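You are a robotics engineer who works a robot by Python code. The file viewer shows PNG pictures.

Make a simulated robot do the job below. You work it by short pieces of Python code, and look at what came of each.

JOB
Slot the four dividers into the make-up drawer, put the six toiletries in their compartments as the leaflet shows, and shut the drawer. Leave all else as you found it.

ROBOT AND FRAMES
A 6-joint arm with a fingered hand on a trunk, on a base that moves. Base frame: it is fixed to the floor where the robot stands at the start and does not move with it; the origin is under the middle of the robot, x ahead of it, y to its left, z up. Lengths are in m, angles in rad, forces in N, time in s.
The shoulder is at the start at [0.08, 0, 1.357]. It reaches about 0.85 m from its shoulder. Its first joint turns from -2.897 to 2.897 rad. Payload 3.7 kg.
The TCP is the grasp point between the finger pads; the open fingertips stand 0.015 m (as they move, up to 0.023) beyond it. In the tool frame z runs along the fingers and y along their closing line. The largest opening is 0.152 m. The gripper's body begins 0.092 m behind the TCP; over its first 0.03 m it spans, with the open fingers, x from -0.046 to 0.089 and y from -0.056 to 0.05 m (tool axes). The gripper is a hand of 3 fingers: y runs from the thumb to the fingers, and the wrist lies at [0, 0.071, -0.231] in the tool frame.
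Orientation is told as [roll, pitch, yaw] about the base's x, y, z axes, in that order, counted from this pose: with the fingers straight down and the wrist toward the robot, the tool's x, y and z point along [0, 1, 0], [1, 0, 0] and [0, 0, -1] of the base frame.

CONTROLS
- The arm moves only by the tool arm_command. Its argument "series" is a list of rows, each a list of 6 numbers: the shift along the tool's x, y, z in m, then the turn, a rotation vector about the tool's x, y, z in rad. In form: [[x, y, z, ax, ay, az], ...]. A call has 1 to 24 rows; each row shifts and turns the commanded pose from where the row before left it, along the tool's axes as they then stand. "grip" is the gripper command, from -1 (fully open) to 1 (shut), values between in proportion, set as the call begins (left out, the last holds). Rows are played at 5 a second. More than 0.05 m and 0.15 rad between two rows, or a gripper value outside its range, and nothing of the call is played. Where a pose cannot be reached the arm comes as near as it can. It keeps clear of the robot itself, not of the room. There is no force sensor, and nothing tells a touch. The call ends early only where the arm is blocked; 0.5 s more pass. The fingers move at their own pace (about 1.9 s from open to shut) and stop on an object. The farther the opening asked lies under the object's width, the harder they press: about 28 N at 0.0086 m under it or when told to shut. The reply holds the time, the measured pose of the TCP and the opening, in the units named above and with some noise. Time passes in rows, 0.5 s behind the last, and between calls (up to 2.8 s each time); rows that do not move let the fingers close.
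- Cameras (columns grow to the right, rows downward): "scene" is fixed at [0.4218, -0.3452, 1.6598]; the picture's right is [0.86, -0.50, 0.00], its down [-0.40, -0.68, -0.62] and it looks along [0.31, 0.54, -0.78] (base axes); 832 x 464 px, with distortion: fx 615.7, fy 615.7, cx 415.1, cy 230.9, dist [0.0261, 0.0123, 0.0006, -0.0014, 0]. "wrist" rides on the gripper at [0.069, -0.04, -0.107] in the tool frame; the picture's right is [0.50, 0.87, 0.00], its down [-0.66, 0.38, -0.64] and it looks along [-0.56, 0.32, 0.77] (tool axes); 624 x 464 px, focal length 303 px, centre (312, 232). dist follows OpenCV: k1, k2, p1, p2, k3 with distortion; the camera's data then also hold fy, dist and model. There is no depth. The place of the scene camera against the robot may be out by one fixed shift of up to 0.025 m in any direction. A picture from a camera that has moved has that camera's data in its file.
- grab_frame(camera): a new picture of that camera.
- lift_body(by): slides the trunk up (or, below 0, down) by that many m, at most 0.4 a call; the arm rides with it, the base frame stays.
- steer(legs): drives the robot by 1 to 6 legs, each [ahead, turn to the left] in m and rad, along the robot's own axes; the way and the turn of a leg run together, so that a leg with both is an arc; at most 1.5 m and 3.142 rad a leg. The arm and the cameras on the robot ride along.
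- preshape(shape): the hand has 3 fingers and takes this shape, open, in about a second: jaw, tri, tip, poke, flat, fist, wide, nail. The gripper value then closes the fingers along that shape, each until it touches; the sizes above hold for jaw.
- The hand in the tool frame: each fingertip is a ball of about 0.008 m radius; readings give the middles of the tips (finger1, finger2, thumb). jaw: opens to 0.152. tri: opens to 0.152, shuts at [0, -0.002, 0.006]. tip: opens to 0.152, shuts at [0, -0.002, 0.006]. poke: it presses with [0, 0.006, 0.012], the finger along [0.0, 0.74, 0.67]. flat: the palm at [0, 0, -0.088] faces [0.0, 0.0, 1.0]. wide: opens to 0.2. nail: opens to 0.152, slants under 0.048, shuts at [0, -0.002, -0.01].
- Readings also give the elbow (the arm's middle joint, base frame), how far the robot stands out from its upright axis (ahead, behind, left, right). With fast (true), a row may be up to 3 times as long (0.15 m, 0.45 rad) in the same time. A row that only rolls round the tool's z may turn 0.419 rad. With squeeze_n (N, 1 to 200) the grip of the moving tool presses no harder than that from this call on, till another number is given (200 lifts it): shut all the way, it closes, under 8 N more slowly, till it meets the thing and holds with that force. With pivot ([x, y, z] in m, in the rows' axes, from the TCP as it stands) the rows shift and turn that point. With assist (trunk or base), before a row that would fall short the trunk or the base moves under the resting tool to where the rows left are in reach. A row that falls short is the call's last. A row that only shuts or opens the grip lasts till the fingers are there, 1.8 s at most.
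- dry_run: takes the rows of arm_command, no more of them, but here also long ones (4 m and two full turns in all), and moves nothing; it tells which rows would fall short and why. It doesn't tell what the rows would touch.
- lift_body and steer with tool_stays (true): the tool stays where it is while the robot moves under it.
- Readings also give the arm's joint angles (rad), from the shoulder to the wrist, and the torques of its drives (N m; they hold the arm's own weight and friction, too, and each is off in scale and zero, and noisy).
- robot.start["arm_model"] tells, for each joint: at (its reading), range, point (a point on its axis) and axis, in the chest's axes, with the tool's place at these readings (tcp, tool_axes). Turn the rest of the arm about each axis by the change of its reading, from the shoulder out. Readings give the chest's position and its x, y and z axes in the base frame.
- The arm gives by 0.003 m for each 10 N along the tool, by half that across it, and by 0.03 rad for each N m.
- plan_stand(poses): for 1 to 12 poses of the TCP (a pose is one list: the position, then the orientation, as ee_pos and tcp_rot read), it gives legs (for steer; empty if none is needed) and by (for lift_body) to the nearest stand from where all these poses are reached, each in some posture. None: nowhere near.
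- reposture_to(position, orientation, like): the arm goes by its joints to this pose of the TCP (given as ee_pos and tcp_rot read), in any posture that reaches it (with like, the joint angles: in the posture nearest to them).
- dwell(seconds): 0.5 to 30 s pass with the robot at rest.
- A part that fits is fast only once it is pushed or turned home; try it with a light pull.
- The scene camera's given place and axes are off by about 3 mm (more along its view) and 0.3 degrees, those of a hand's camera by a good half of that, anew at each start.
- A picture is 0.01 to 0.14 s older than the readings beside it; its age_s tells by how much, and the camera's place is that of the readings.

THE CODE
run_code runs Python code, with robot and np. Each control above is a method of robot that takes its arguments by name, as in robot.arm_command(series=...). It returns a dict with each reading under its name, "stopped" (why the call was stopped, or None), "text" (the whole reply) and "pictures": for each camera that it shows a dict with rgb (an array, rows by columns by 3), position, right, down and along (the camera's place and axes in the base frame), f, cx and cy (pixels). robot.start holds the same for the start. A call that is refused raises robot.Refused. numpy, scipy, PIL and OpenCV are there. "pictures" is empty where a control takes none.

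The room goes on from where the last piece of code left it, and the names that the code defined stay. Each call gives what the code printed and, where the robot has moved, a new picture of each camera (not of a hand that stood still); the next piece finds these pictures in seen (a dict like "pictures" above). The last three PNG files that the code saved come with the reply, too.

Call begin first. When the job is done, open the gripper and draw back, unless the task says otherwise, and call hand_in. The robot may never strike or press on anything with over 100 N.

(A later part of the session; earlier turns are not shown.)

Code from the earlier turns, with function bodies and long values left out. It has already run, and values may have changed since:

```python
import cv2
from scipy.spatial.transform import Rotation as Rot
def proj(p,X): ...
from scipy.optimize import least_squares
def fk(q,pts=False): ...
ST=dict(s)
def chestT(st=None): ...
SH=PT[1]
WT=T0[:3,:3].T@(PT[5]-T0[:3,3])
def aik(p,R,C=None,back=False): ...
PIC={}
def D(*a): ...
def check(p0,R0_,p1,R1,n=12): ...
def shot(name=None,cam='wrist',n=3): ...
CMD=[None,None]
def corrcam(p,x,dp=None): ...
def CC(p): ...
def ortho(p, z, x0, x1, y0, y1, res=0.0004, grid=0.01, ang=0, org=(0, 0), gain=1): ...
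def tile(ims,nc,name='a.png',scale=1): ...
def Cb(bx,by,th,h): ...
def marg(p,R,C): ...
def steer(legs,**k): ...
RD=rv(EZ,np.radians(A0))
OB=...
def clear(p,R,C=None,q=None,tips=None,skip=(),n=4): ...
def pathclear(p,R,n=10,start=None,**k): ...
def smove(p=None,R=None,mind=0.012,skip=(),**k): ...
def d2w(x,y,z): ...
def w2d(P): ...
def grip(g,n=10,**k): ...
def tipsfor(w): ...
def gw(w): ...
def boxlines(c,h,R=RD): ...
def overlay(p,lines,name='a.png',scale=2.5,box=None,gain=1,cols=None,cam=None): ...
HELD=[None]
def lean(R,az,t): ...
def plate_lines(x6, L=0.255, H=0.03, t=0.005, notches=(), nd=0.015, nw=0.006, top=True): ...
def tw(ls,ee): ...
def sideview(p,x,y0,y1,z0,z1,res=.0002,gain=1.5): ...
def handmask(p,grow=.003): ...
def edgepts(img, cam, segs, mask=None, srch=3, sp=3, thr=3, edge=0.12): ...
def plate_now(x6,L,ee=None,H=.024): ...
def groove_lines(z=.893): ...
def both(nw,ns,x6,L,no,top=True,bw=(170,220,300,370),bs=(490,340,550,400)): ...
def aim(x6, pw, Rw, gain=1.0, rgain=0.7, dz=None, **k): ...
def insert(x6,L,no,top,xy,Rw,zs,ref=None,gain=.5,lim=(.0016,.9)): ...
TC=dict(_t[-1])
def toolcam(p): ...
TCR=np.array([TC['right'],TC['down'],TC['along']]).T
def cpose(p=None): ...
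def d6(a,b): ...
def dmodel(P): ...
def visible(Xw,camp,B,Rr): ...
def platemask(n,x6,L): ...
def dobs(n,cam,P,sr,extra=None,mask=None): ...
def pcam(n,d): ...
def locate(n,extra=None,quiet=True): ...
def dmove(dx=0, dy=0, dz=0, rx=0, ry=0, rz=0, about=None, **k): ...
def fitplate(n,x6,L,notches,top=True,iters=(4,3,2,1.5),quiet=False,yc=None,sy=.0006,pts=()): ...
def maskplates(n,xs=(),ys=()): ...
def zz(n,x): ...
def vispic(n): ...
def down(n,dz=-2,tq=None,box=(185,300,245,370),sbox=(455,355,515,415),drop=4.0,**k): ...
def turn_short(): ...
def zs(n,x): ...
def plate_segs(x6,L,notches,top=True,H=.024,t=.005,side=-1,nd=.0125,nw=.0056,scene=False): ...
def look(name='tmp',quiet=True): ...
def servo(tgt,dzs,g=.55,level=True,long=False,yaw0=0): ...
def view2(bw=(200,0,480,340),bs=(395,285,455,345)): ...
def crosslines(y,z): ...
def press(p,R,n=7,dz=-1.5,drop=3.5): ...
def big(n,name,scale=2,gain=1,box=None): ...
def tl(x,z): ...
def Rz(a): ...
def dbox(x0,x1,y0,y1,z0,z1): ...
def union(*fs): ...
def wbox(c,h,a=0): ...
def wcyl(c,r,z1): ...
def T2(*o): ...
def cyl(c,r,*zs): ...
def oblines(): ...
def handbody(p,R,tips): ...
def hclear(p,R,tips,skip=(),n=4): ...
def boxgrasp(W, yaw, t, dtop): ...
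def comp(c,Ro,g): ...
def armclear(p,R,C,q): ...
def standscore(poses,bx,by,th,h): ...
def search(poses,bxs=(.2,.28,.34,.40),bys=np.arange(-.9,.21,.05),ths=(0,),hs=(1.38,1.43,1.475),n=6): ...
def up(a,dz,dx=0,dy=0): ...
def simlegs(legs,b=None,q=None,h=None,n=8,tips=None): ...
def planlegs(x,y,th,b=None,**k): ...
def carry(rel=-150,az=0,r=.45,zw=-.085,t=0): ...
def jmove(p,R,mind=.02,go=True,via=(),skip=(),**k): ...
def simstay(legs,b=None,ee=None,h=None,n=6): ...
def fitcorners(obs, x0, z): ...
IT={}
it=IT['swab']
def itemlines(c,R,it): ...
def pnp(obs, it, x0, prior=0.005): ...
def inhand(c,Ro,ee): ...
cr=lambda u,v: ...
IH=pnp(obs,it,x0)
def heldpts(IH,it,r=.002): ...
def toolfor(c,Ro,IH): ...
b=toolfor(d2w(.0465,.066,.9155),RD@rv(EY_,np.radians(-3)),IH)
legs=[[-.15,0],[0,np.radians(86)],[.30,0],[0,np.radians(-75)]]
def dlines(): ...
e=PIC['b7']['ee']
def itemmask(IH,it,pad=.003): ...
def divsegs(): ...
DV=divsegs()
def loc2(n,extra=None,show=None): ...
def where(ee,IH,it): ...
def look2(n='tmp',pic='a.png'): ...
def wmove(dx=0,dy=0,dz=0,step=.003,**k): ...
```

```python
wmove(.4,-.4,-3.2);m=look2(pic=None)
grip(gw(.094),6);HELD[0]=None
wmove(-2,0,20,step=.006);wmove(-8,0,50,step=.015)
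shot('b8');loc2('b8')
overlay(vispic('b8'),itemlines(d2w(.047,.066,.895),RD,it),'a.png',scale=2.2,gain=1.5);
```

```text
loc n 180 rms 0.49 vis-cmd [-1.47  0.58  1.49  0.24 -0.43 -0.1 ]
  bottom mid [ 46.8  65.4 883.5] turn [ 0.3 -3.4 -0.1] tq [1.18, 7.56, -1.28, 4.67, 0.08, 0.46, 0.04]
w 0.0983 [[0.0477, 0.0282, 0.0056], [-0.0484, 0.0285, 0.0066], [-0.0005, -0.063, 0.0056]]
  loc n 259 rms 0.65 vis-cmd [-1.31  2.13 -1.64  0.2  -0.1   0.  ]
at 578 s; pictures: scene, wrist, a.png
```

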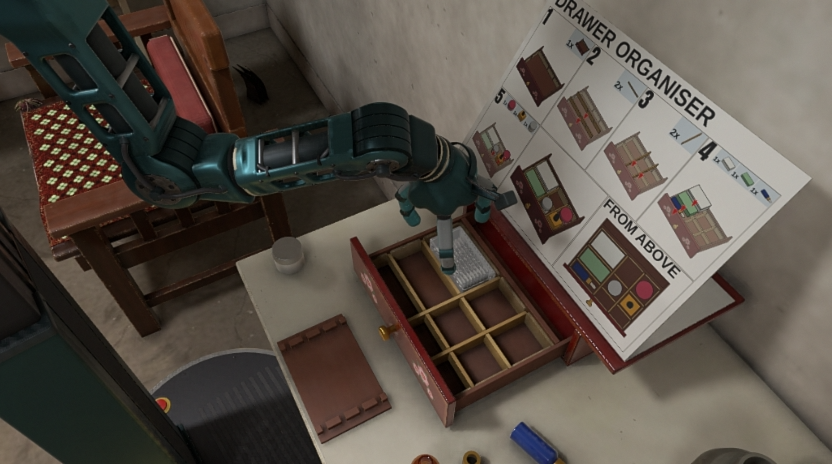

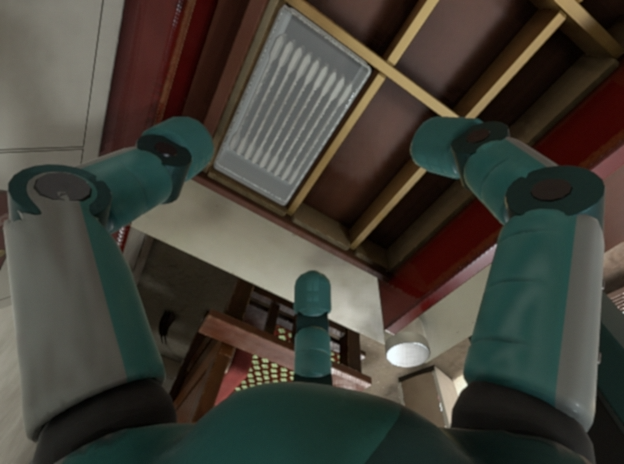

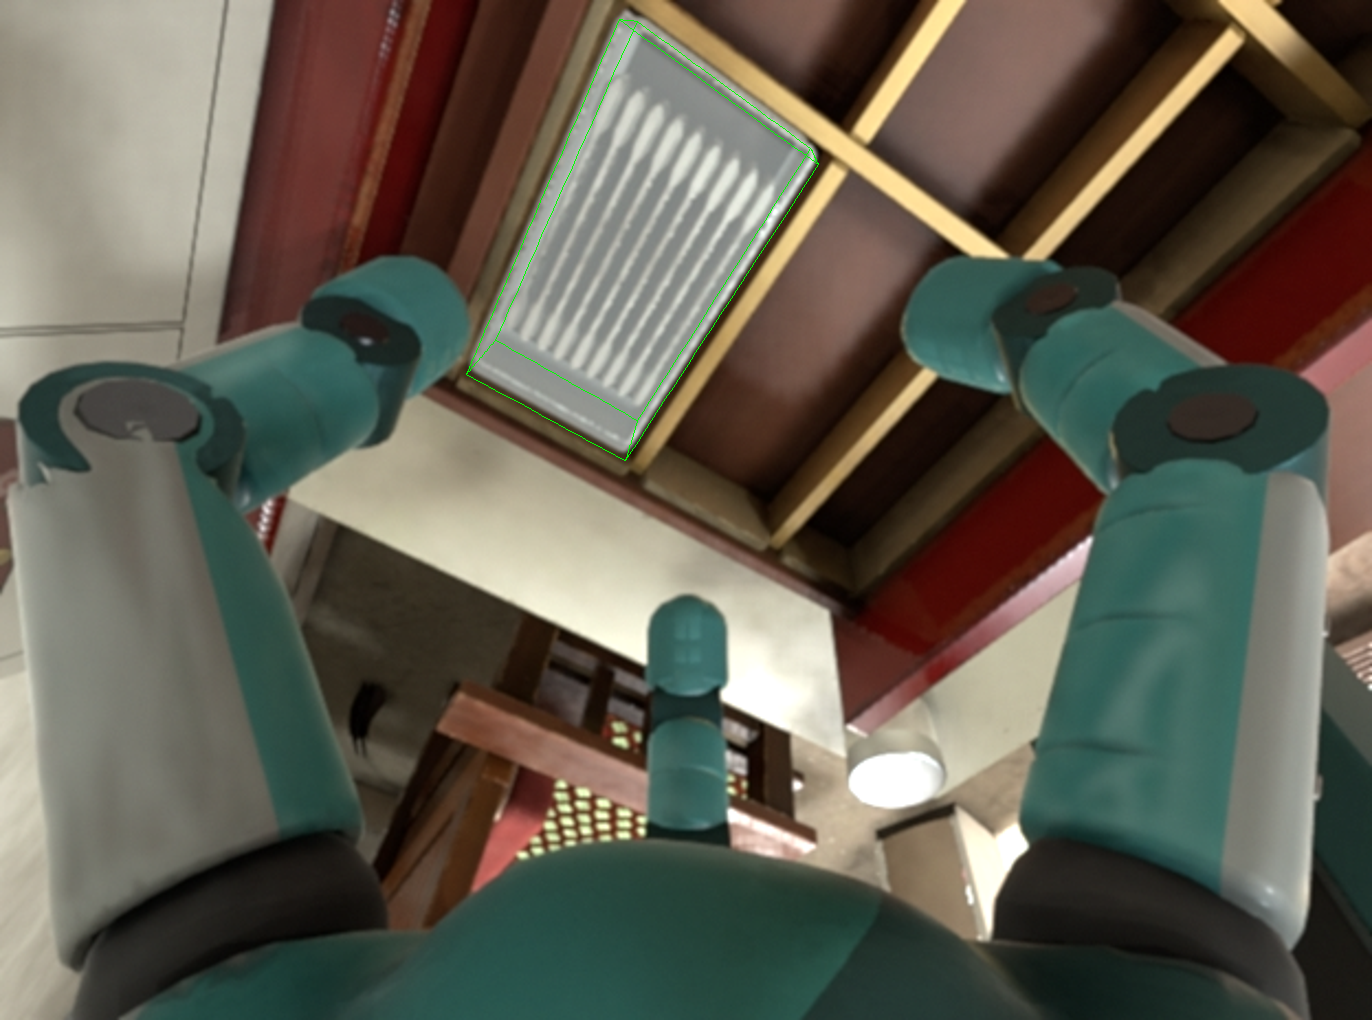

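```python
OB['swab']=dbox(18,76.5,12,120,865,895)
obs=[('v3',-1,1,1,742,-491),('v3',1,1,1,735,-447),('v3',1,-1,1,633,-466),('v3',-1,-1,1,641,-510),
('v2',-1,1,1,742,-489),('v2',1,1,1,734,-445),('v2',-1,-1,1,641,-507),('g3',-1,1,1,743,-492),('g3',-1,-1,1,643,-510),('g3',1,1,0,732,-403),('g3',1,-1,0,640,-421),('u1',-1,1,1,740,-486)]
obs=[(n,sx,-sy,t,X,Y) for n,sx,sy,t,X,Y in obs]
xs=fitcorners(obs,[.688,-.478,99.7,.044,.103,.878,.85],.875)
it=IT['green']=dict(c=np.array([xs[0],xs[1],xs[5]]),yaw=xs[2],W=xs[3],L=xs[4],H=xs[5]-.85)
def search2(poses,bxs=(.16,.22,.28,.34,.40),bys=np.arange(-.9,.31,.05),hs=(1.43,1.475),n=4,sign=None):
    out=[]
    for bx in bxs:
        for by in bys:
            for h in hs:
                s=standscore(poses,bx,by,0,h)
                if s[0]<0: continue
                q7=[aik(p,R,Cb(bx,by,0,h))[0][1][6] for p,R in poses]
                if min(q7)<0<max(q7) or (sign and q7[0]*sign<0): continue
                out.append((s,bx,round(by,2),h,np.round([q7[0],q7[-1]],1).tolist()))
    out.sort(key=lambda t:-t[0][0])
    for s,*a in out[:n]: print('  %.2f m %.2f c %.3f %s'%(s[0],s[1],*s[2]),[float(x) for x in a[:3]],a[3])
for k in range(6):
    g=boxgrasp(it['W'],60*k,0,.0075);a=comp(it['c'],Rz(it['yaw']),g)
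    print('pick yaw',(it['yaw']+60*k)%360,hclear(*a,tipsfor(g[2]+.026),('green',),3));search2([a,up(a,.1)],n=2)
    for f in(0,180):
        b=comp(d2w(-.018,.066,.908),RD@Rz(f),g);print(' with place yaw',(60*k+f)%360,hclear(*b,tipsfor(g[2]+.01),(),3));search2([a,up(a,.1),b,up(b,.1)],n=2)
```

```text
[  0.6881  -0.4777 100.8146   0.044    0.1024   0.8748   0.853 ] [ 0.3  1.2 -0.9  0.5  0.6  0.3  0.8  1.   0.4 -0.6  0.1 -1.4  0.9 -1.8 -0.5  2.8 -1.   1.6 -1.3 -0.1 -1.7  0.2  2.1 -3.6]
pick yaw 100.81462116936702 [(9.3, 'fing', 'table'), (34.2, 'fing', 'brush'), (36.5, 'fing', 'amber')]
  0.83 m 0.25 c 0.033 flask [0.16, -0.5, 1.475] [-1.4, -1.7]
  0.68 m 0.17 c 0.039 flask [0.16, -0.55, 1.475] [-1.3, -1.6]
 with place yaw 0 [(-1.5, 'fing', 'swab'), (3.0, 'fing', 'div'), (11.6, 'fing', 'drawer')]
 with place yaw 180 [(-2.4, 'fing', 'swab'), (3.0, 'fing', 'div'), (11.6, 'fing', 'drawer')]
  0.08 m 0.02 c 0.005 flask [0.4, -0.4, 1.43] [-1.8, -1.9]
pick yaw 160.814621169367 [(9.3, 'fing', 'table'), (18.1, 'fing', 'brush'), (57.4, 'fing', 'leaflet2')]
  1.70 m 0.51 c 0.068 flask [0.16, -0.7, 1.43] [-2.1, -2.3]
  1.70 m 0.55 c 0.068 flask [0.16, -0.65, 1.43] [-2.2, -2.4]
 with place yaw 60 [(-2.4, 'fing', 'swab'), (3.0, 'fing', 'div'), (11.6, 'fing', 'drawer')]
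 with place yaw 240 [(-1.5, 'fing', 'swab'), (3.0, 'fing', 'div'), (11.6, 'fing', 'drawer')]
  0.46 m 0.12 c 0.018 flask [0.22, -0.25, 1.475] [2.8, 2.8]
  0.39 m 0.13 c 0.015 flask [0.16, -0.2, 1.43] [2.8, 2.6]
pick yaw 220.814621169367 [(9.3, 'fing', 'table'), (30.6, 'cam', 'leaflet2'), (34.2, 'fing', 'brush')]
  2.43 m 0.61 c 0.100 flask [0.16, -0.45, 1.475] [2.1, 2.3]
  2.35 m 0.59 c 0.107 flask [0.16, -0.5, 1.475] [2.2, 2.4]
 with place yaw 120 [(-1.5, 'fing', 'swab'), (3.0, 'fing', 'div'), (11.6, 'fing', 'drawer')]
 with place yaw 300 [(-2.4, 'fing', 'swab'), (3.0, 'fing', 'div'), (11.6, 'fing', 'drawer')]
  0.58 m 0.15 c 0.023 flask [0.28, -0.3, 1.43] [1.8, 2.0]
  0.56 m 0.14 c 0.022 flask [0.28, -0.15, 1.475] [1.4, 1.8]
pick yaw 280.814621169367 [(9.3, 'fing', 'table'), (14.7, 'cam', 'steel'), (18.1, 'fing', 'brush')]
  2.35 m 0.59 c 0.120 leaflet2 [0.4, -0.85, 1.475] [2.1, 2.4]
  2.23 m 0.56 c 0.120 leaflet2 [0.34, -0.85, 1.475] [2.0, 2.2]
 with place yaw 180 [(-2.4, 'fing', 'swab'), (3.0, 'fing', 'div'), (11.6, 'fing', 'drawer')]
 with place yaw 0 [(-1.5, 'fing', 'swab'), (3.0, 'fing', 'div'), (11.6, 'fing', 'drawer')]
pick yaw 340.814621169367 [(9.3, 'fing', 'table'), (20.7, 'cam', 'brush'), (34.2, 'fing', 'brush')]
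  0.35 m 0.09 c 0.068 steel [0.4, -0.9, 1.43] [1.3, 1.5]
  0.34 m 0.09 c 0.068 steel [0.4, -0.85, 1.475] [1.2, 1.5]
 with place yaw 240 [(-1.5, 'fing', 'swab'), (3.0, 'fing', 'div'), (11.6, 'fing', 'drawer')]
 with place yaw 60 [(-2.4, 'fing', 'swab'), (3.0, 'fing', 'div'), (11.6, 'fing', 'drawer')]
pick yaw 40.814621169367 [(9.3, 'fing', 'table'), (18.1, 'fing', 'brush'), (32.8, 'wrist', 'steel')]
  0.32 m 0.08 c 0.022 flask [0.34, -0.1, 1.475] [-1.3, -1.6]
  0.28 m 0.07 c 0.033 steel [0.4, -0.05, 1.475] [-1.4, -1.8]
 with place yaw 300 [(-2.4, 'fing', 'swab'), (3.0, 'fing', 'div'), (11.6, 'fing', 'drawer')]
 with place yaw 120 [(-1.5, 'fing', 'swab'), (3.0, 'fing', 'div'), (11.6, 'fing', 'drawer')]
  0.21 m 0.05 c 0.008 flask [0.28, -0.2, 1.475] [-1.2, -1.4]
at 578 s; pictures: none, as the robot has not moved
```

```python
g=boxgrasp(it['W'],120,0,.0075);a=comp(it['c'],Rz(it['yaw']),g);b=comp(d2w(-.018,.066,.911),RD@Rz(180),g)
for bx in(.22,.26,.30):
    print(bx,'pick',[(round(by,2),round(standscore([a,up(a,.1),up(a,.29)],bx,by,90,1.475)[0],1)) for by in np.arange(-.75,-.44,.05)])
    print('    place',[(round(by,2),round(standscore([b,up(b,.1),up(b,.25)],bx,by,90,1.475)[0],1)) for by in np.arange(-.45,-.1,.05)])
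p,R=np.array([.76,.25,1.17]),D(0,0,212)
jmove(p,R,via=[(CMD[0]+[-.02,.02,.08],CMD[1])],go=False)
legs=[[-.045,0],[0,np.radians(83.5)]]
print(simstay(legs,ee=(p,R)))
```

```text
0.22 pick [(np.float64(-0.75), np.float64(0.4)), (np.float64(-0.7), np.float64(0.6)), (np.float64(-0.65), np.float64(0.7)), (np.float64(-0.6), np.float64(0.6)), (np.float64(-0.55), np.float64(0.5)), (np.float64(-0.5), np.float64(0.4)), (np.float64(-0.45), np.float64(0.3))]
    place [(np.float64(-0.45), -9), (np.float64(-0.4), -9), (np.float64(-0.35), -9), (np.float64(-0.3), -9), (np.float64(-0.25), -9), (np.float64(-0.2), -9), (np.float64(-0.15), -9)]
0.26 pick [(np.float64(-0.75), np.float64(0.2)), (np.float64(-0.7), np.float64(0.5)), (np.float64(-0.65), np.float64(0.4)), (np.float64(-0.6), np.float64(0.3)), (np.float64(-0.55), np.float64(0.1)), (np.float64(-0.5), np.float64(0.0)), (np.float64(-0.45), np.float64(-0.0))]
    place [(np.float64(-0.45), -9), (np.float64(-0.4), -9), (np.float64(-0.35), -9), (np.float64(-0.3), -9), (np.float64(-0.25), -9), (np.float64(-0.2), np.float64(-0.1)), (np.float64(-0.15), np.float64(-0.2))]
0.3 pick [(np.float64(-0.75), np.float64(0.1)), (np.float64(-0.7), np.float64(0.3)), (np.float64(-0.65), np.float64(0.1)), (np.float64(-0.6), np.float64(-0.0)), (np.float64(-0.55), np.float64(-0.0)), (np.float64(-0.5), np.float64(-0.1)), (np.float64(-0.45), np.float64(-0.1))]
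    place [(np.float64(-0.45), -9), (np.float64(-0.4), -9), (np.float64(-0.35), -9), (np.float64(-0.3), np.float64(0.0)), (np.float64(-0.25), np.float64(-0.1)), (np.float64(-0.2), np.float64(-0.2)), (np.float64(-0.15), np.float64(-0.3))]
Traceback (most recent call last):
  File "code145", line 6, in <module>
    jmove(p,R,via=[(CMD[0]+[-.02,.02,.08],CMD[1])],go=False)
    ~~~~~^^^^^^^^^^^^^^^^^^^^^^^^^^^^^^^^^^^^^^^^^^^^^^^^^^^
  File "code125", line 35, in jmove
    o=[x for x in aik(pp,RR) if x[0]>0];assert o,'unreachable'
                                               ^
AssertionError: unreachable
at 578 s; pictures: none, as the robot has not moved
```

```python
def scan(poses,sxs=(.18,.24,.30),sys_=np.arange(-.9,.5,.05),h=1.475,n=2):
    for sign in(1,-1):
        out=[]
        for sx in sxs:
            for sy in sys_:
                s=standscore(poses,sx,sy-.08,90,h)
                if s[0]<=0: continue
                q7=[aik(p,R,Cb(sx,sy-.08,np.pi/2,h))[0][1][6] for p,R in poses]
                if min(np.array(q7)*sign)>0: out.append((round(float(s[0]),2),round(float(s[1]),2),round(s[2][0],3),float(sx),round(float(sy),2)))
        if out: print('    sign',sign,sorted(out)[::-1][:n])
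for k in range(6):
    g=boxgrasp(it['W'],60*k,0,.0075);a=comp(it['c'],Rz(it['yaw']),g);b=comp(d2w(-.018,.066,.911),RD,g)
    print('k',k,'pick',round((it['yaw']+60*k)%360));scan([a,up(a,.1)]);print('  place',60*k);scan([b,up(b,.07)])
```

```text
k 0 pick 101
    sign -1 [(0.82, 0.25, 0.033, 0.24, -0.5), (0.69, 0.17, 0.039, 0.24, -0.55)]
  place 0
k 1 pick 161
    sign 1 [(0.47, 0.12, 0.029, 0.24, -0.2), (0.45, 0.12, 0.018, 0.3, -0.25)]
    sign -1 [(1.7, 0.58, 0.068, 0.3, -0.65), (1.7, 0.57, 0.068, 0.3, -0.7)]
  place 60
    sign -1 [(0.85, 0.21, 0.14, 0.3, 0.35), (0.46, 0.11, 0.14, 0.3, 0.3)]
k 2 pick 221
    sign 1 [(2.43, 0.61, 0.1, 0.24, -0.45), (2.35, 0.59, 0.107, 0.24, -0.5)]
  place 120
    sign -1 [(2.35, 0.59, 0.184, 0.3, 0.3), (2.34, 0.58, 0.184, 0.3, 0.25)]
k 3 pick 281
    sign 1 [(1.38, 0.35, 0.12, 0.3, -0.7), (1.05, 0.26, 0.12, 0.3, -0.75)]
  place 180
    sign 1 [(2.21, 0.55, 0.232, 0.3, 0.4), (1.83, 0.46, 0.232, 0.3, 0.35)]
    sign -1 [(2.22, 0.55, 0.171, 0.3, -0.15), (1.86, 0.46, 0.163, 0.3, -0.2)]
k 4 pick 341
  place 240
    sign 1 [(2.38, 0.6, 0.176, 0.3, -0.05), (2.24, 0.56, 0.184, 0.3, 0.0)]
k 5 pick 41
  place 300
    sign 1 [(1.08, 0.27, 0.14, 0.3, -0.15), (0.68, 0.17, 0.14, 0.3, -0.1)]
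at 578 s; pictures: none, as the robot has not moved
```

```python
p,R=np.array([.775,.30,1.17]),D(0,0,200)
legs=[[-.02,0],[0,np.radians(83.5)]]
print(simstay(legs,ee=(p,R)))
jmove(p,R,via=[(CMD[0]+[-.02,.02,.08],CMD[1])])
if simstay(legs)[0]>.05: steer(legs,tool_stays=True)
```

```text
(np.float64(0.0), np.float64(0.3), {'wall': 0.291, 'column': 0.075}, array([0.284, 0.283, 1.571]))
Traceback (most recent call last):
  File "code147", line 4, in <module>
    jmove(p,R,via=[(CMD[0]+[-.02,.02,.08],CMD[1])])
    ~~~~~^^^^^^^^^^^^^^^^^^^^^^^^^^^^^^^^^^^^^^^^^^
  File "code125", line 35, in jmove
    o=[x for x in aik(pp,RR) if x[0]>0];assert o,'unreachable'
                                               ^
AssertionError: unreachable
at 578 s; pictures: none, as the robot has not moved
```

```python
print(CMD[0],marg(CMD[0]+[-.02,.02,.08],CMD[1],chestT()))
C=Cb(.285,0,np.pi/2,1.475)
for r in(.40,.44,.48):
  for t in(0,8,16):
    o=[]
    for rl in(-160,-150,-140,-130):
        R=lean(D(0,0,rl),0,t);w=np.array([.285+r,.08,1.39]);p=w-R@WT;q=aik(p,R,C)[0][1]
        o.append(round(float(marg(p,R,C)),2))
    print(r,t,o,p.round(3),'elbow',(fk(q,True)[1][3]@C[:3,:3].T+C[:3,3]).round(3))
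```

```text
[0.7458 0.1005 0.9764] 0.3093818866262028
0.4 0 [0.08, 0.17, 0.13, 0.08] [0.73  0.134 1.159] elbow [0.497 0.08  1.205]
0.4 8 [0.11, 0.23, 0.26, 0.2] [0.762 0.134 1.168] elbow [0.497 0.08  1.205]
0.4 16 [0.14, 0.28, 0.38, 0.32] [0.792 0.134 1.181] elbow [0.497 0.08  1.205]
0.44 0 [0.1, 0.22, 0.22, 0.16] [0.77  0.134 1.159] elbow [0.519 0.08  1.224]
0.44 8 [0.13, 0.26, 0.35, 0.28] [0.802 0.134 1.168] elbow [0.519 0.08  1.224]
0.44 16 [0.16, 0.31, 0.45, 0.4] [0.832 0.134 1.181] elbow [0.519 0.08  1.224]
0.48 0 [0.13, 0.25, 0.32, 0.26] [0.81  0.134 1.159] elbow [0.542 0.08  1.248]
0.48 8 [0.16, 0.3, 0.44, 0.38] [0.842 0.134 1.168] elbow [0.542 0.08  1.248]
0.48 16 [0.19, 0.34, 0.49, 0.5] [0.872 0.134 1.181] elbow [0.542 0.08  1.248]
at 578 s; pictures: none, as the robot has not moved
```

```python
p,R=np.array([.76,.20,1.06]),lean(D(0,0,200),0,5)
legs=[[-.02,0],[0,np.radians(83.5)]]
print(simstay(legs,ee=(p,R)))
jmove(p,R,via=[(CMD[0]+[-.02,.02,.06],CMD[1])],mind=.01)
assert simstay(legs)[0]>.05
steer(legs,tool_stays=True)
def carry2(r=.44,yaw=-147,t=3):
    C=chestT();s=C[:3,3]+C[:3,:3]@SH;R=lean(D(0,0,yaw),0,t);return s+[r,0,-.085]-R@WT,R
jmove(*carry2())
print(simlegs([[-.83,0]],n=25))
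```

```text
(np.float64(0.4), np.float64(0.29), {'leaflet': 0.266, 'column': 0.075}, array([0.284, 0.283, 1.571]))
q [ 0.5   0.17  0.    2.1   0.47 -1.62  2.58] clear [(0.045, 'fing', 'case'), (0.055, 'fing', 'leaflet'), (0.08, 'fing', 'drawer')] max tilt 6
err mm [-1.1  0.2  1.3] deg [-0.16 -0.24 -0.06] t 580.1 ee [0.7589, 0.2002, 1.0613] rpy deg [   1.95    4.87 -159.97] w 0.0944 q [0.501, 0.159, 0.0, 2.115, 0.473, -1.616, 2.58] chest [0.3035, 0.2854, 1.4737] base [0.3013, 0.285, 0.116]
t 593.5 ee [0.7543, 0.1859, 1.0607] rpy deg [   1.72    4.76 -162.03] w 0.0944 q [2.019, 0.471, 0.0, 1.616, 0.51, -1.478, 2.454] chest [0.2845, 0.2815, 1.4736] base [0.2797, 0.2838, 1.538]
base [0.2845 0.2815] 88.16624424170205
q [ 1.54  0.65  0.    1.73  0.36 -1.71  2.73] clear [(0.075, 'fing', 'leaflet'), (0.11, 'cam', 'leaflet'), (0.117, 'fing', 'case')] max tilt 4
err mm [-0.  -1.1 -0.1] deg [0.03 0.01 0.  ] t 596.2 ee [0.7985, 0.3988, 1.1614] rpy deg [   1.6     2.52 -146.96] w 0.0944 q [1.545, 0.654, 0.0, 1.721, 0.367, -1.705, 2.726] chest [0.2827, 0.2831, 1.4734] base [0.2797, 0.2838, 1.538]
([(0.049, 'upper', 'flask'), (0.054, 'fore', 'flask'), (0.071, 'fing', 'steel'), (0.082, 'column', 'table')], array([ 0.2562, -0.5465,  1.5389]))
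at 596 s; pictures: scene, wrist
```

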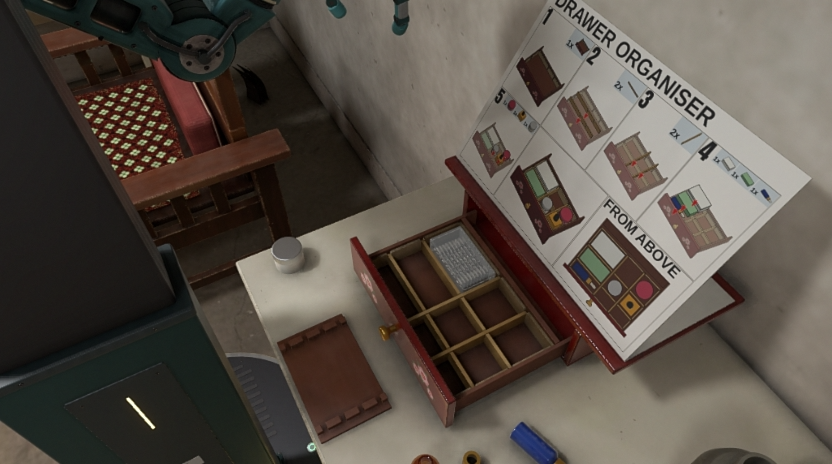

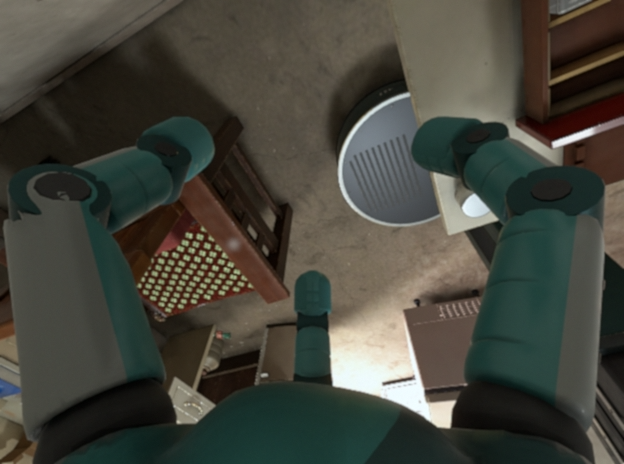

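```python
steer([[-.42,0]])
print(simlegs([[-.41,0]],n=25))
```

```text
t 599.9 ee [0.7865, -0.0176, 1.1627] rpy deg [   1.49    2.58 -146.68] w 0.0944 q [1.545, 0.656, 0.0, 1.719, 0.367, -1.703, 2.726] chest [0.2709, -0.1361, 1.4726] base [0.2711, -0.1329, 1.549]
base [ 0.2709 -0.1361] 88.4241330451902
([(0.048, 'upper', 'flask'), (0.053, 'fore', 'flask'), (0.071, 'fing', 'steel'), (0.077, 'column', 'table')], array([ 0.2596, -0.5459,  1.5433]))
at 600 s; pictures: scene, wrist
```

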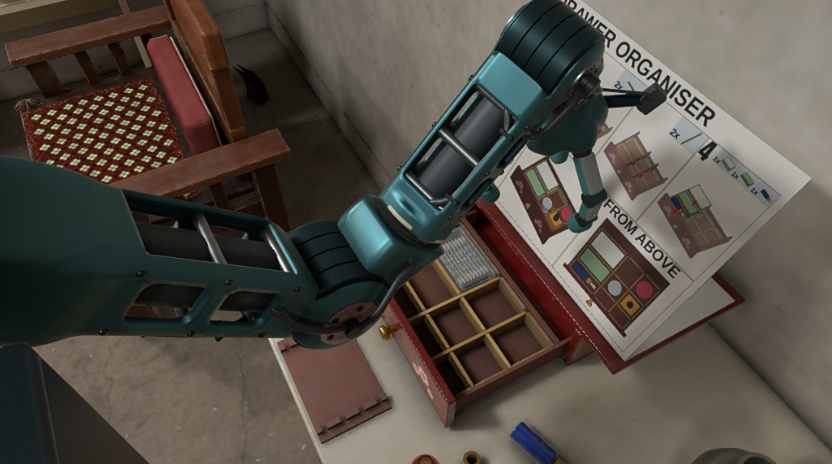

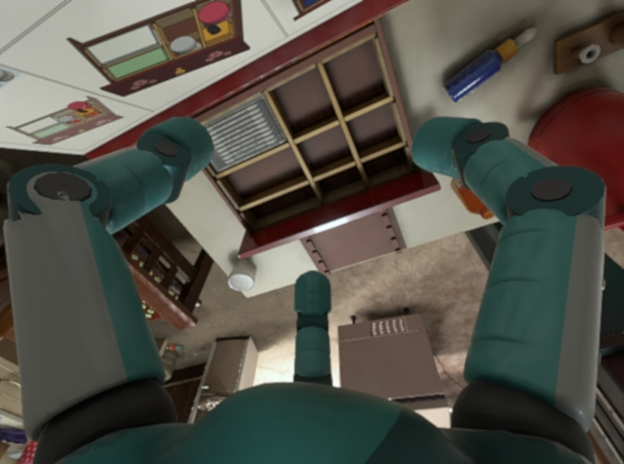

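```python
shot('t0')
steer([[-.42,0]]);shot('t1')
print(pathclear(a[0]+[0,0,.12],a[1]),check(*CMD,a[0]+[0,0,.12],a[1]))
```

```text
t 603.6 ee [0.7752, -0.4377, 1.1626] rpy deg [   1.49    2.52 -146.45] w 0.0944 q [1.545, 0.656, 0.0, 1.719, 0.367, -1.703, 2.726] chest [0.2599, -0.5597, 1.4741] base [0.2598, -0.5583, 1.549]
base [ 0.2599 -0.5597] 88.74517208688316
[(0.032, 'fing', 'steel'), (0.064, 'fing', 'leaflet2'), (0.067, 'fing', 'gdrop'), (0.073, 'fing', 'brush')] (np.float64(-0.27005716037867833), np.float64(6.0596450358879865))
at 604 s; pictures: scene, wrist
```

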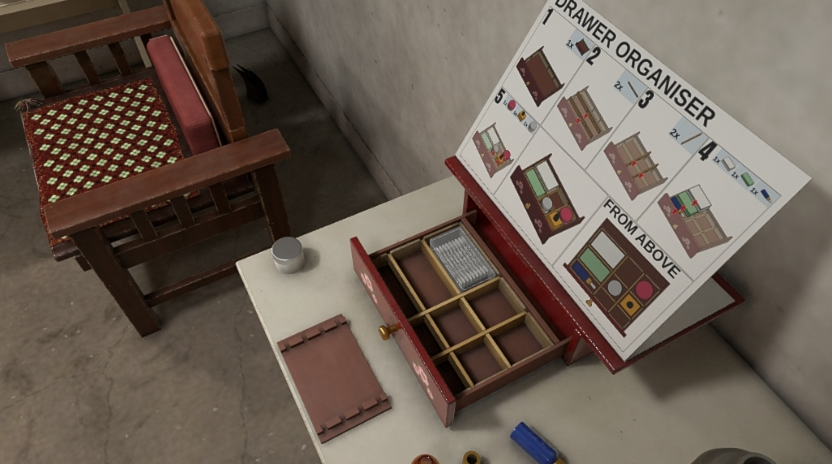

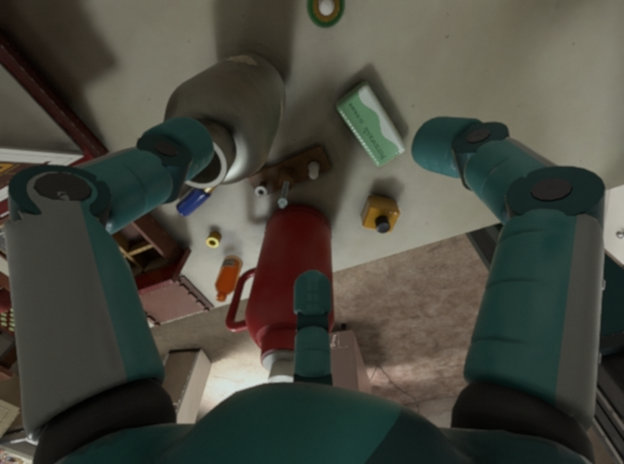

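```python
it['H']=.025
g=boxgrasp(it['W'],120,0,.0075);a=comp(it['c'],Rz(it['yaw']),g);print(a[0],g[2])
jmove(*up(a,.10),via=[(np.array([.72,-.49,1.10]),lean(D(0,0,217),0,2))],step=.03,mind=.025)
shot('g5')
tile([ortho(n,.875,.62,.76,-.54,-.42,res=.00022,grid=.01,gain=1.3) for n in('t1','g5')],2,'a.png',1.4)
```

```text
[ 0.6862 -0.4679  0.8733] 0.06405524379247957
q [ 1.64  0.24  0.    1.67  0.49 -1.4   2.38] clear [(0.038, 'fing', 'steel'), (0.071, 'fing', 'brush'), (0.077, 'palm', 'steel')] max tilt 3
err mm [-0.8 -1.1 -0.1] deg [-0.13 -0.11 -0.22] t 607.0 ee [0.6854, -0.469, 0.9732] rpy deg [   0.17    0.   -139.4 ] w 0.0944 q [1.646, 0.23, 0.0, 1.677, 0.487, -1.401, 2.377] chest [0.2599, -0.5592, 1.4741] base [0.2598, -0.5583, 1.549]
at 607 s; pictures: scene, wrist, a.png
```

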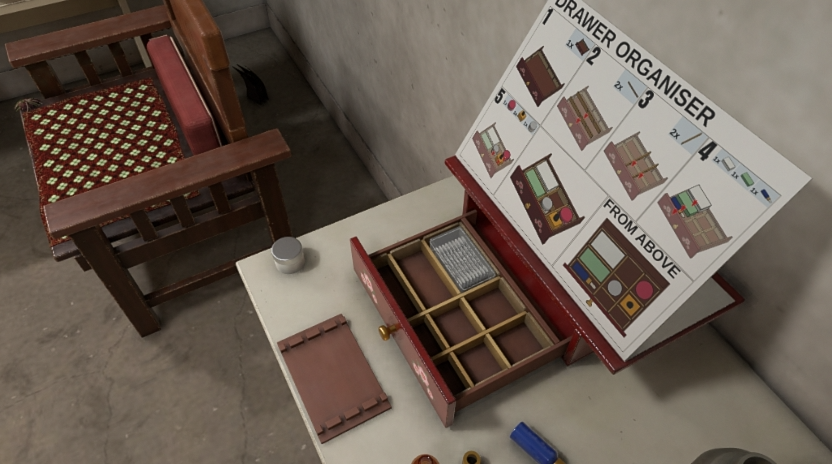

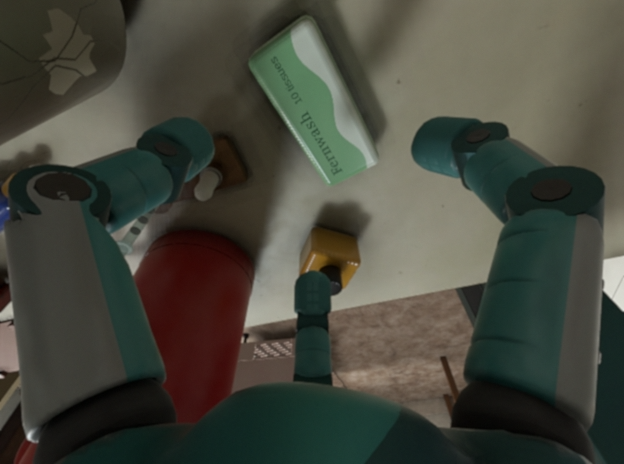

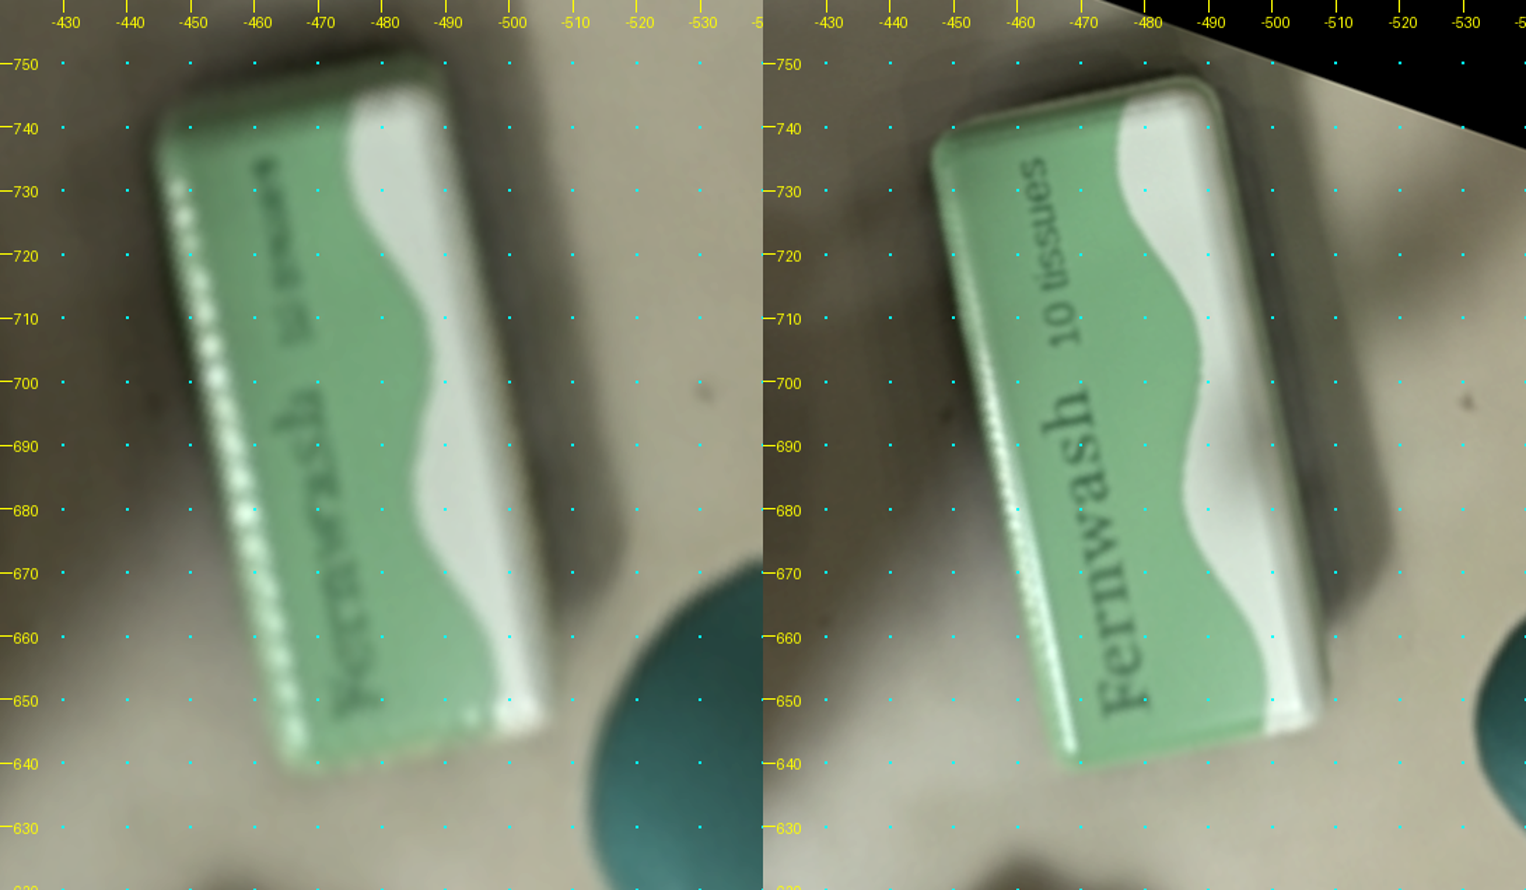

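```python
smove(a[0]+[-.05,-.06,.10],a[1],step=.025,mind=.02);shot('g6')
tile([ortho(n,.875,.62,.76,-.54,-.42,res=.00022,grid=.01,gain=1.3) for n in('g5','g6')],2,'a.png',1.4)
print(CC('g5')['position'],CC('g6')['position'])
```

```text
clear [(0.04, 'fing', 'steel'), (0.071, 'fing', 'brush')]
err mm [ 0.8  1.6 -0.3] deg [-0.13 -0.11 -0.22] t 608.5 ee [0.637, -0.5263, 0.973] rpy deg [   0.17    0.   -139.4 ] w 0.0944 q [1.834, 0.127, 0.0, 1.82, 0.567, -1.525, 2.244] chest [0.2609, -0.5595, 1.4734] base [0.2598, -0.5583, 1.549]
[ 0.7605 -0.496   1.0807] [ 0.7117 -0.5542  1.083 ]
at 609 s; pictures: scene, wrist, a.png
```

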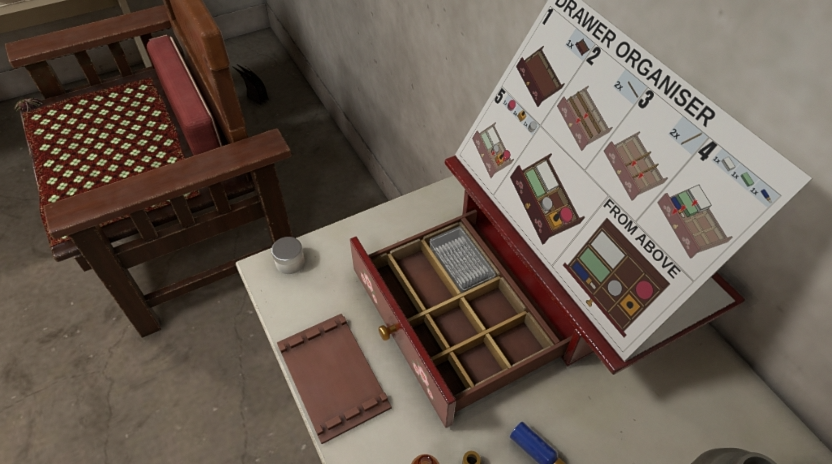

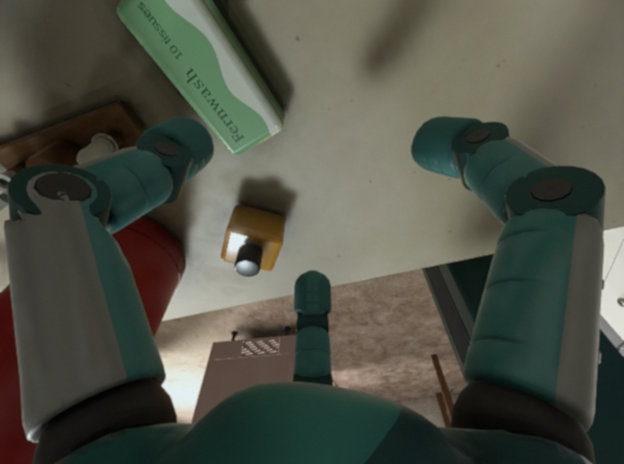

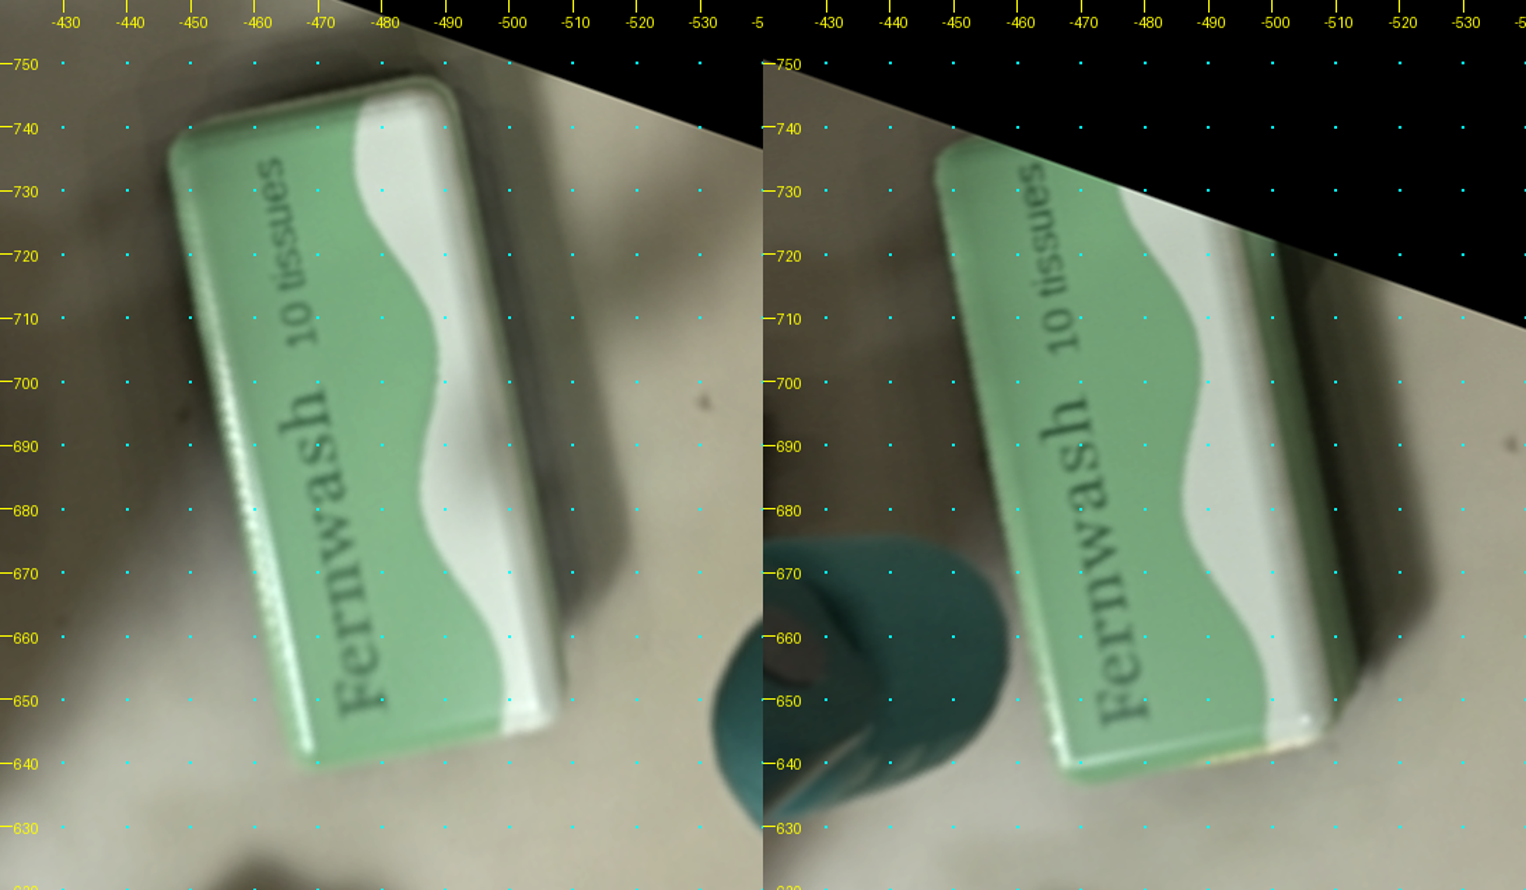

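```python
it.update(c=np.array([.691,-.4775,.874]),yaw=100.8,W=.0445,L=.104,H=.024)
OB['green']=wbox(it['c']-[0,0,it['H']/2],(it['W']/2,it['L']/2,it['H']/2),it['yaw'])
g=boxgrasp(it['W'],120,0,.0085);a=comp(it['c'],Rz(it['yaw']),g);print(a[0],g[2],clear(*a))
smove(*up(a,.08),step=.025,mind=.02)
smove(*up(a,.03),step=.015,mind=.01)
shot('g7');overlay('g7',itemlines(it['c'],Rz(it['yaw']),it),'a.png',scale=2,gain=1.3);
```

```text
[ 0.6891 -0.4676  0.8715] 0.06466666666666666 [(0.007, 'fing', 'green'), (0.007, 'fing', 'table'), (0.028, 'cam', 'leaflet2'), (0.033, 'cam', 'gdrop')]
clear [(0.037, 'fing', 'steel'), (0.061, 'fing', 'brush')]
err mm [-0.9 -0.9 -3. ] deg [-0.13 -0.11 -0.2 ] t 610.0 ee [0.6882, -0.4685, 0.9485] rpy deg [   0.17    0.   -139.4 ] w 0.0944 q [1.641, 0.232, 0.0, 1.587, 0.494, -1.321, 2.339] chest [0.2587, -0.5602, 1.4741] base [0.2598, -0.5583, 1.549]
clear [(0.018, 'fing', 'green'), (0.037, 'fing', 'steel')]
err mm [-0.2 -1.7 -0.5] deg [-0.13 -0.11 -0.2 ] t 611.5 ee [0.6889, -0.4693, 0.901] rpy deg [   0.17    0.   -139.4 ] w 0.0944 q [1.644, 0.229, 0.0, 1.408, 0.525, -1.164, 2.243] chest [0.2591, -0.5598, 1.4741] base [0.2598, -0.5583, 1.549]
at 612 s; pictures: scene, wrist, a.png
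```

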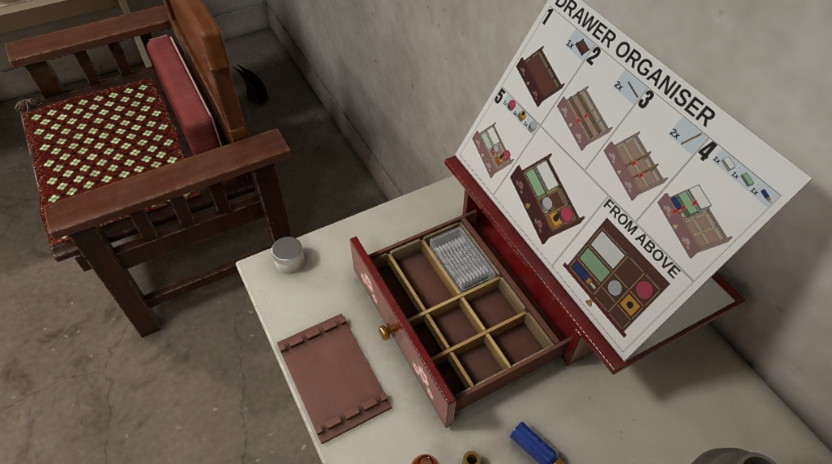

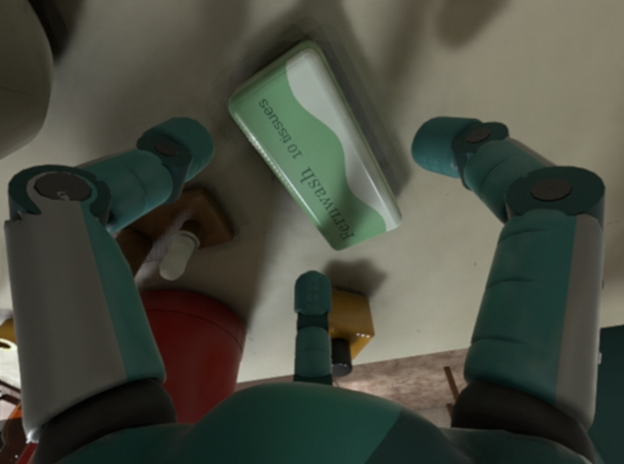

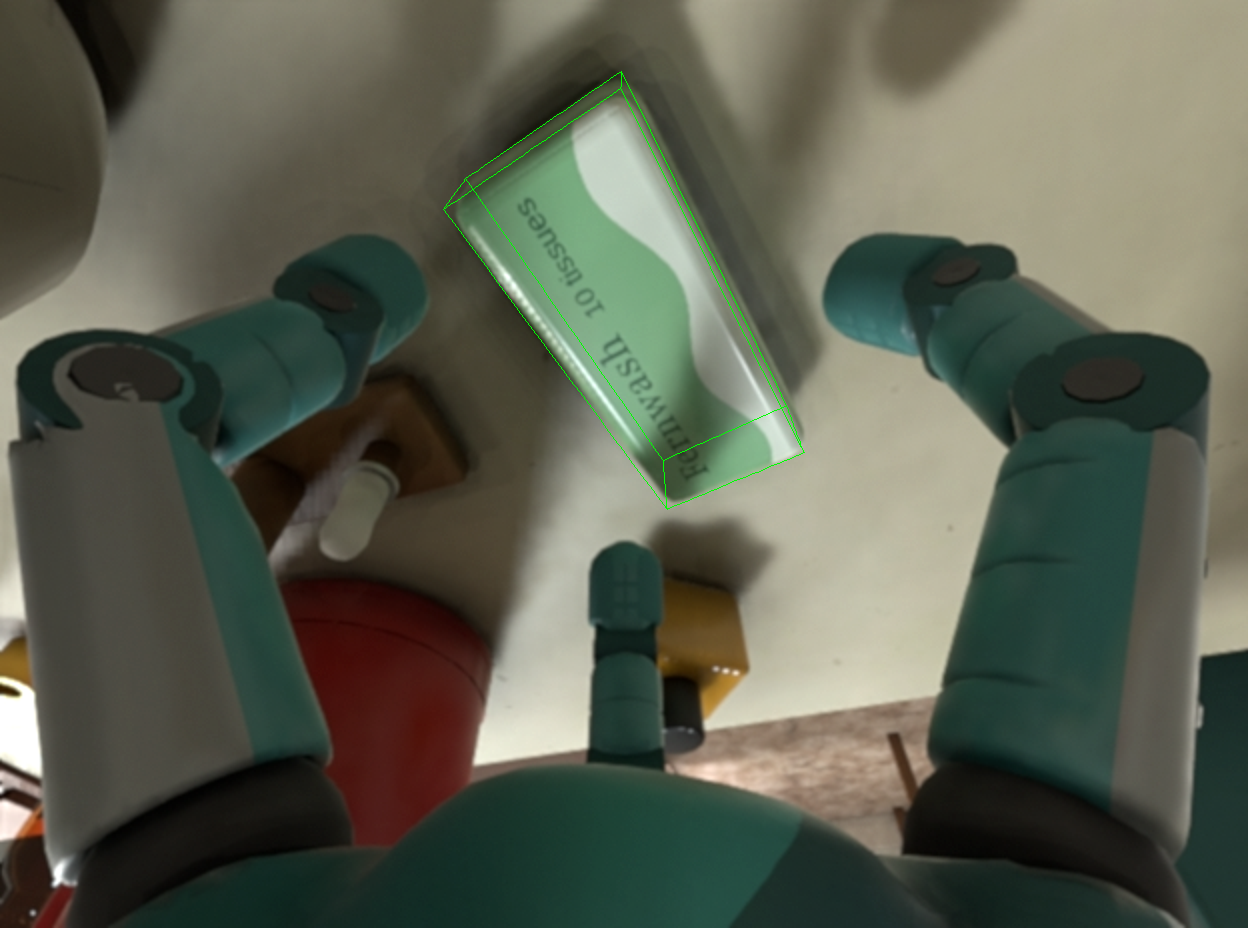

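```python
smove(a[0]+[0,.001,0],a[1],step=.008,mind=.003);print(ST['joint torques'])
shot('g8')
grip(1,9,squeeze_n=12);print(ST['joint torques'])
shot('g9')
tile([overlay(n,itemlines(it['c'],Rz(it['yaw']),it),None,scale=2.4,gain=1.4,box=(130,20,490,350)) for n in('g8','g9')],2,'a.png')
```

```text
clear [(0.007, 'fing', 'table'), (0.008, 'fing', 'green')]
err mm [ 0.6 -0.  -0.5] deg [-0.13 -0.11 -0.2 ] t 613.1 ee [0.6897, -0.4666, 0.871] rpy deg [   0.17    0.   -139.4 ] w 0.0944 q [1.637, 0.243, 0.0, 1.272, 0.553, -1.056, 2.178] chest [0.2591, -0.5598, 1.4741] base [0.2598, -0.5583, 1.549]
[0.71, 10.15, -1.33, 5.11, 0.28, 0.65, 0.06]
w 0.057 [[0.0371, 0.0203, 0.0061], [-0.027, 0.0152, 0.0059], [0.0, -0.0323, 0.0042]]
[0.85, 10.77, -1.12, 4.92, 0.35, 0.58, 0.04]
at 616 s; pictures: scene, wrist, a.png
```

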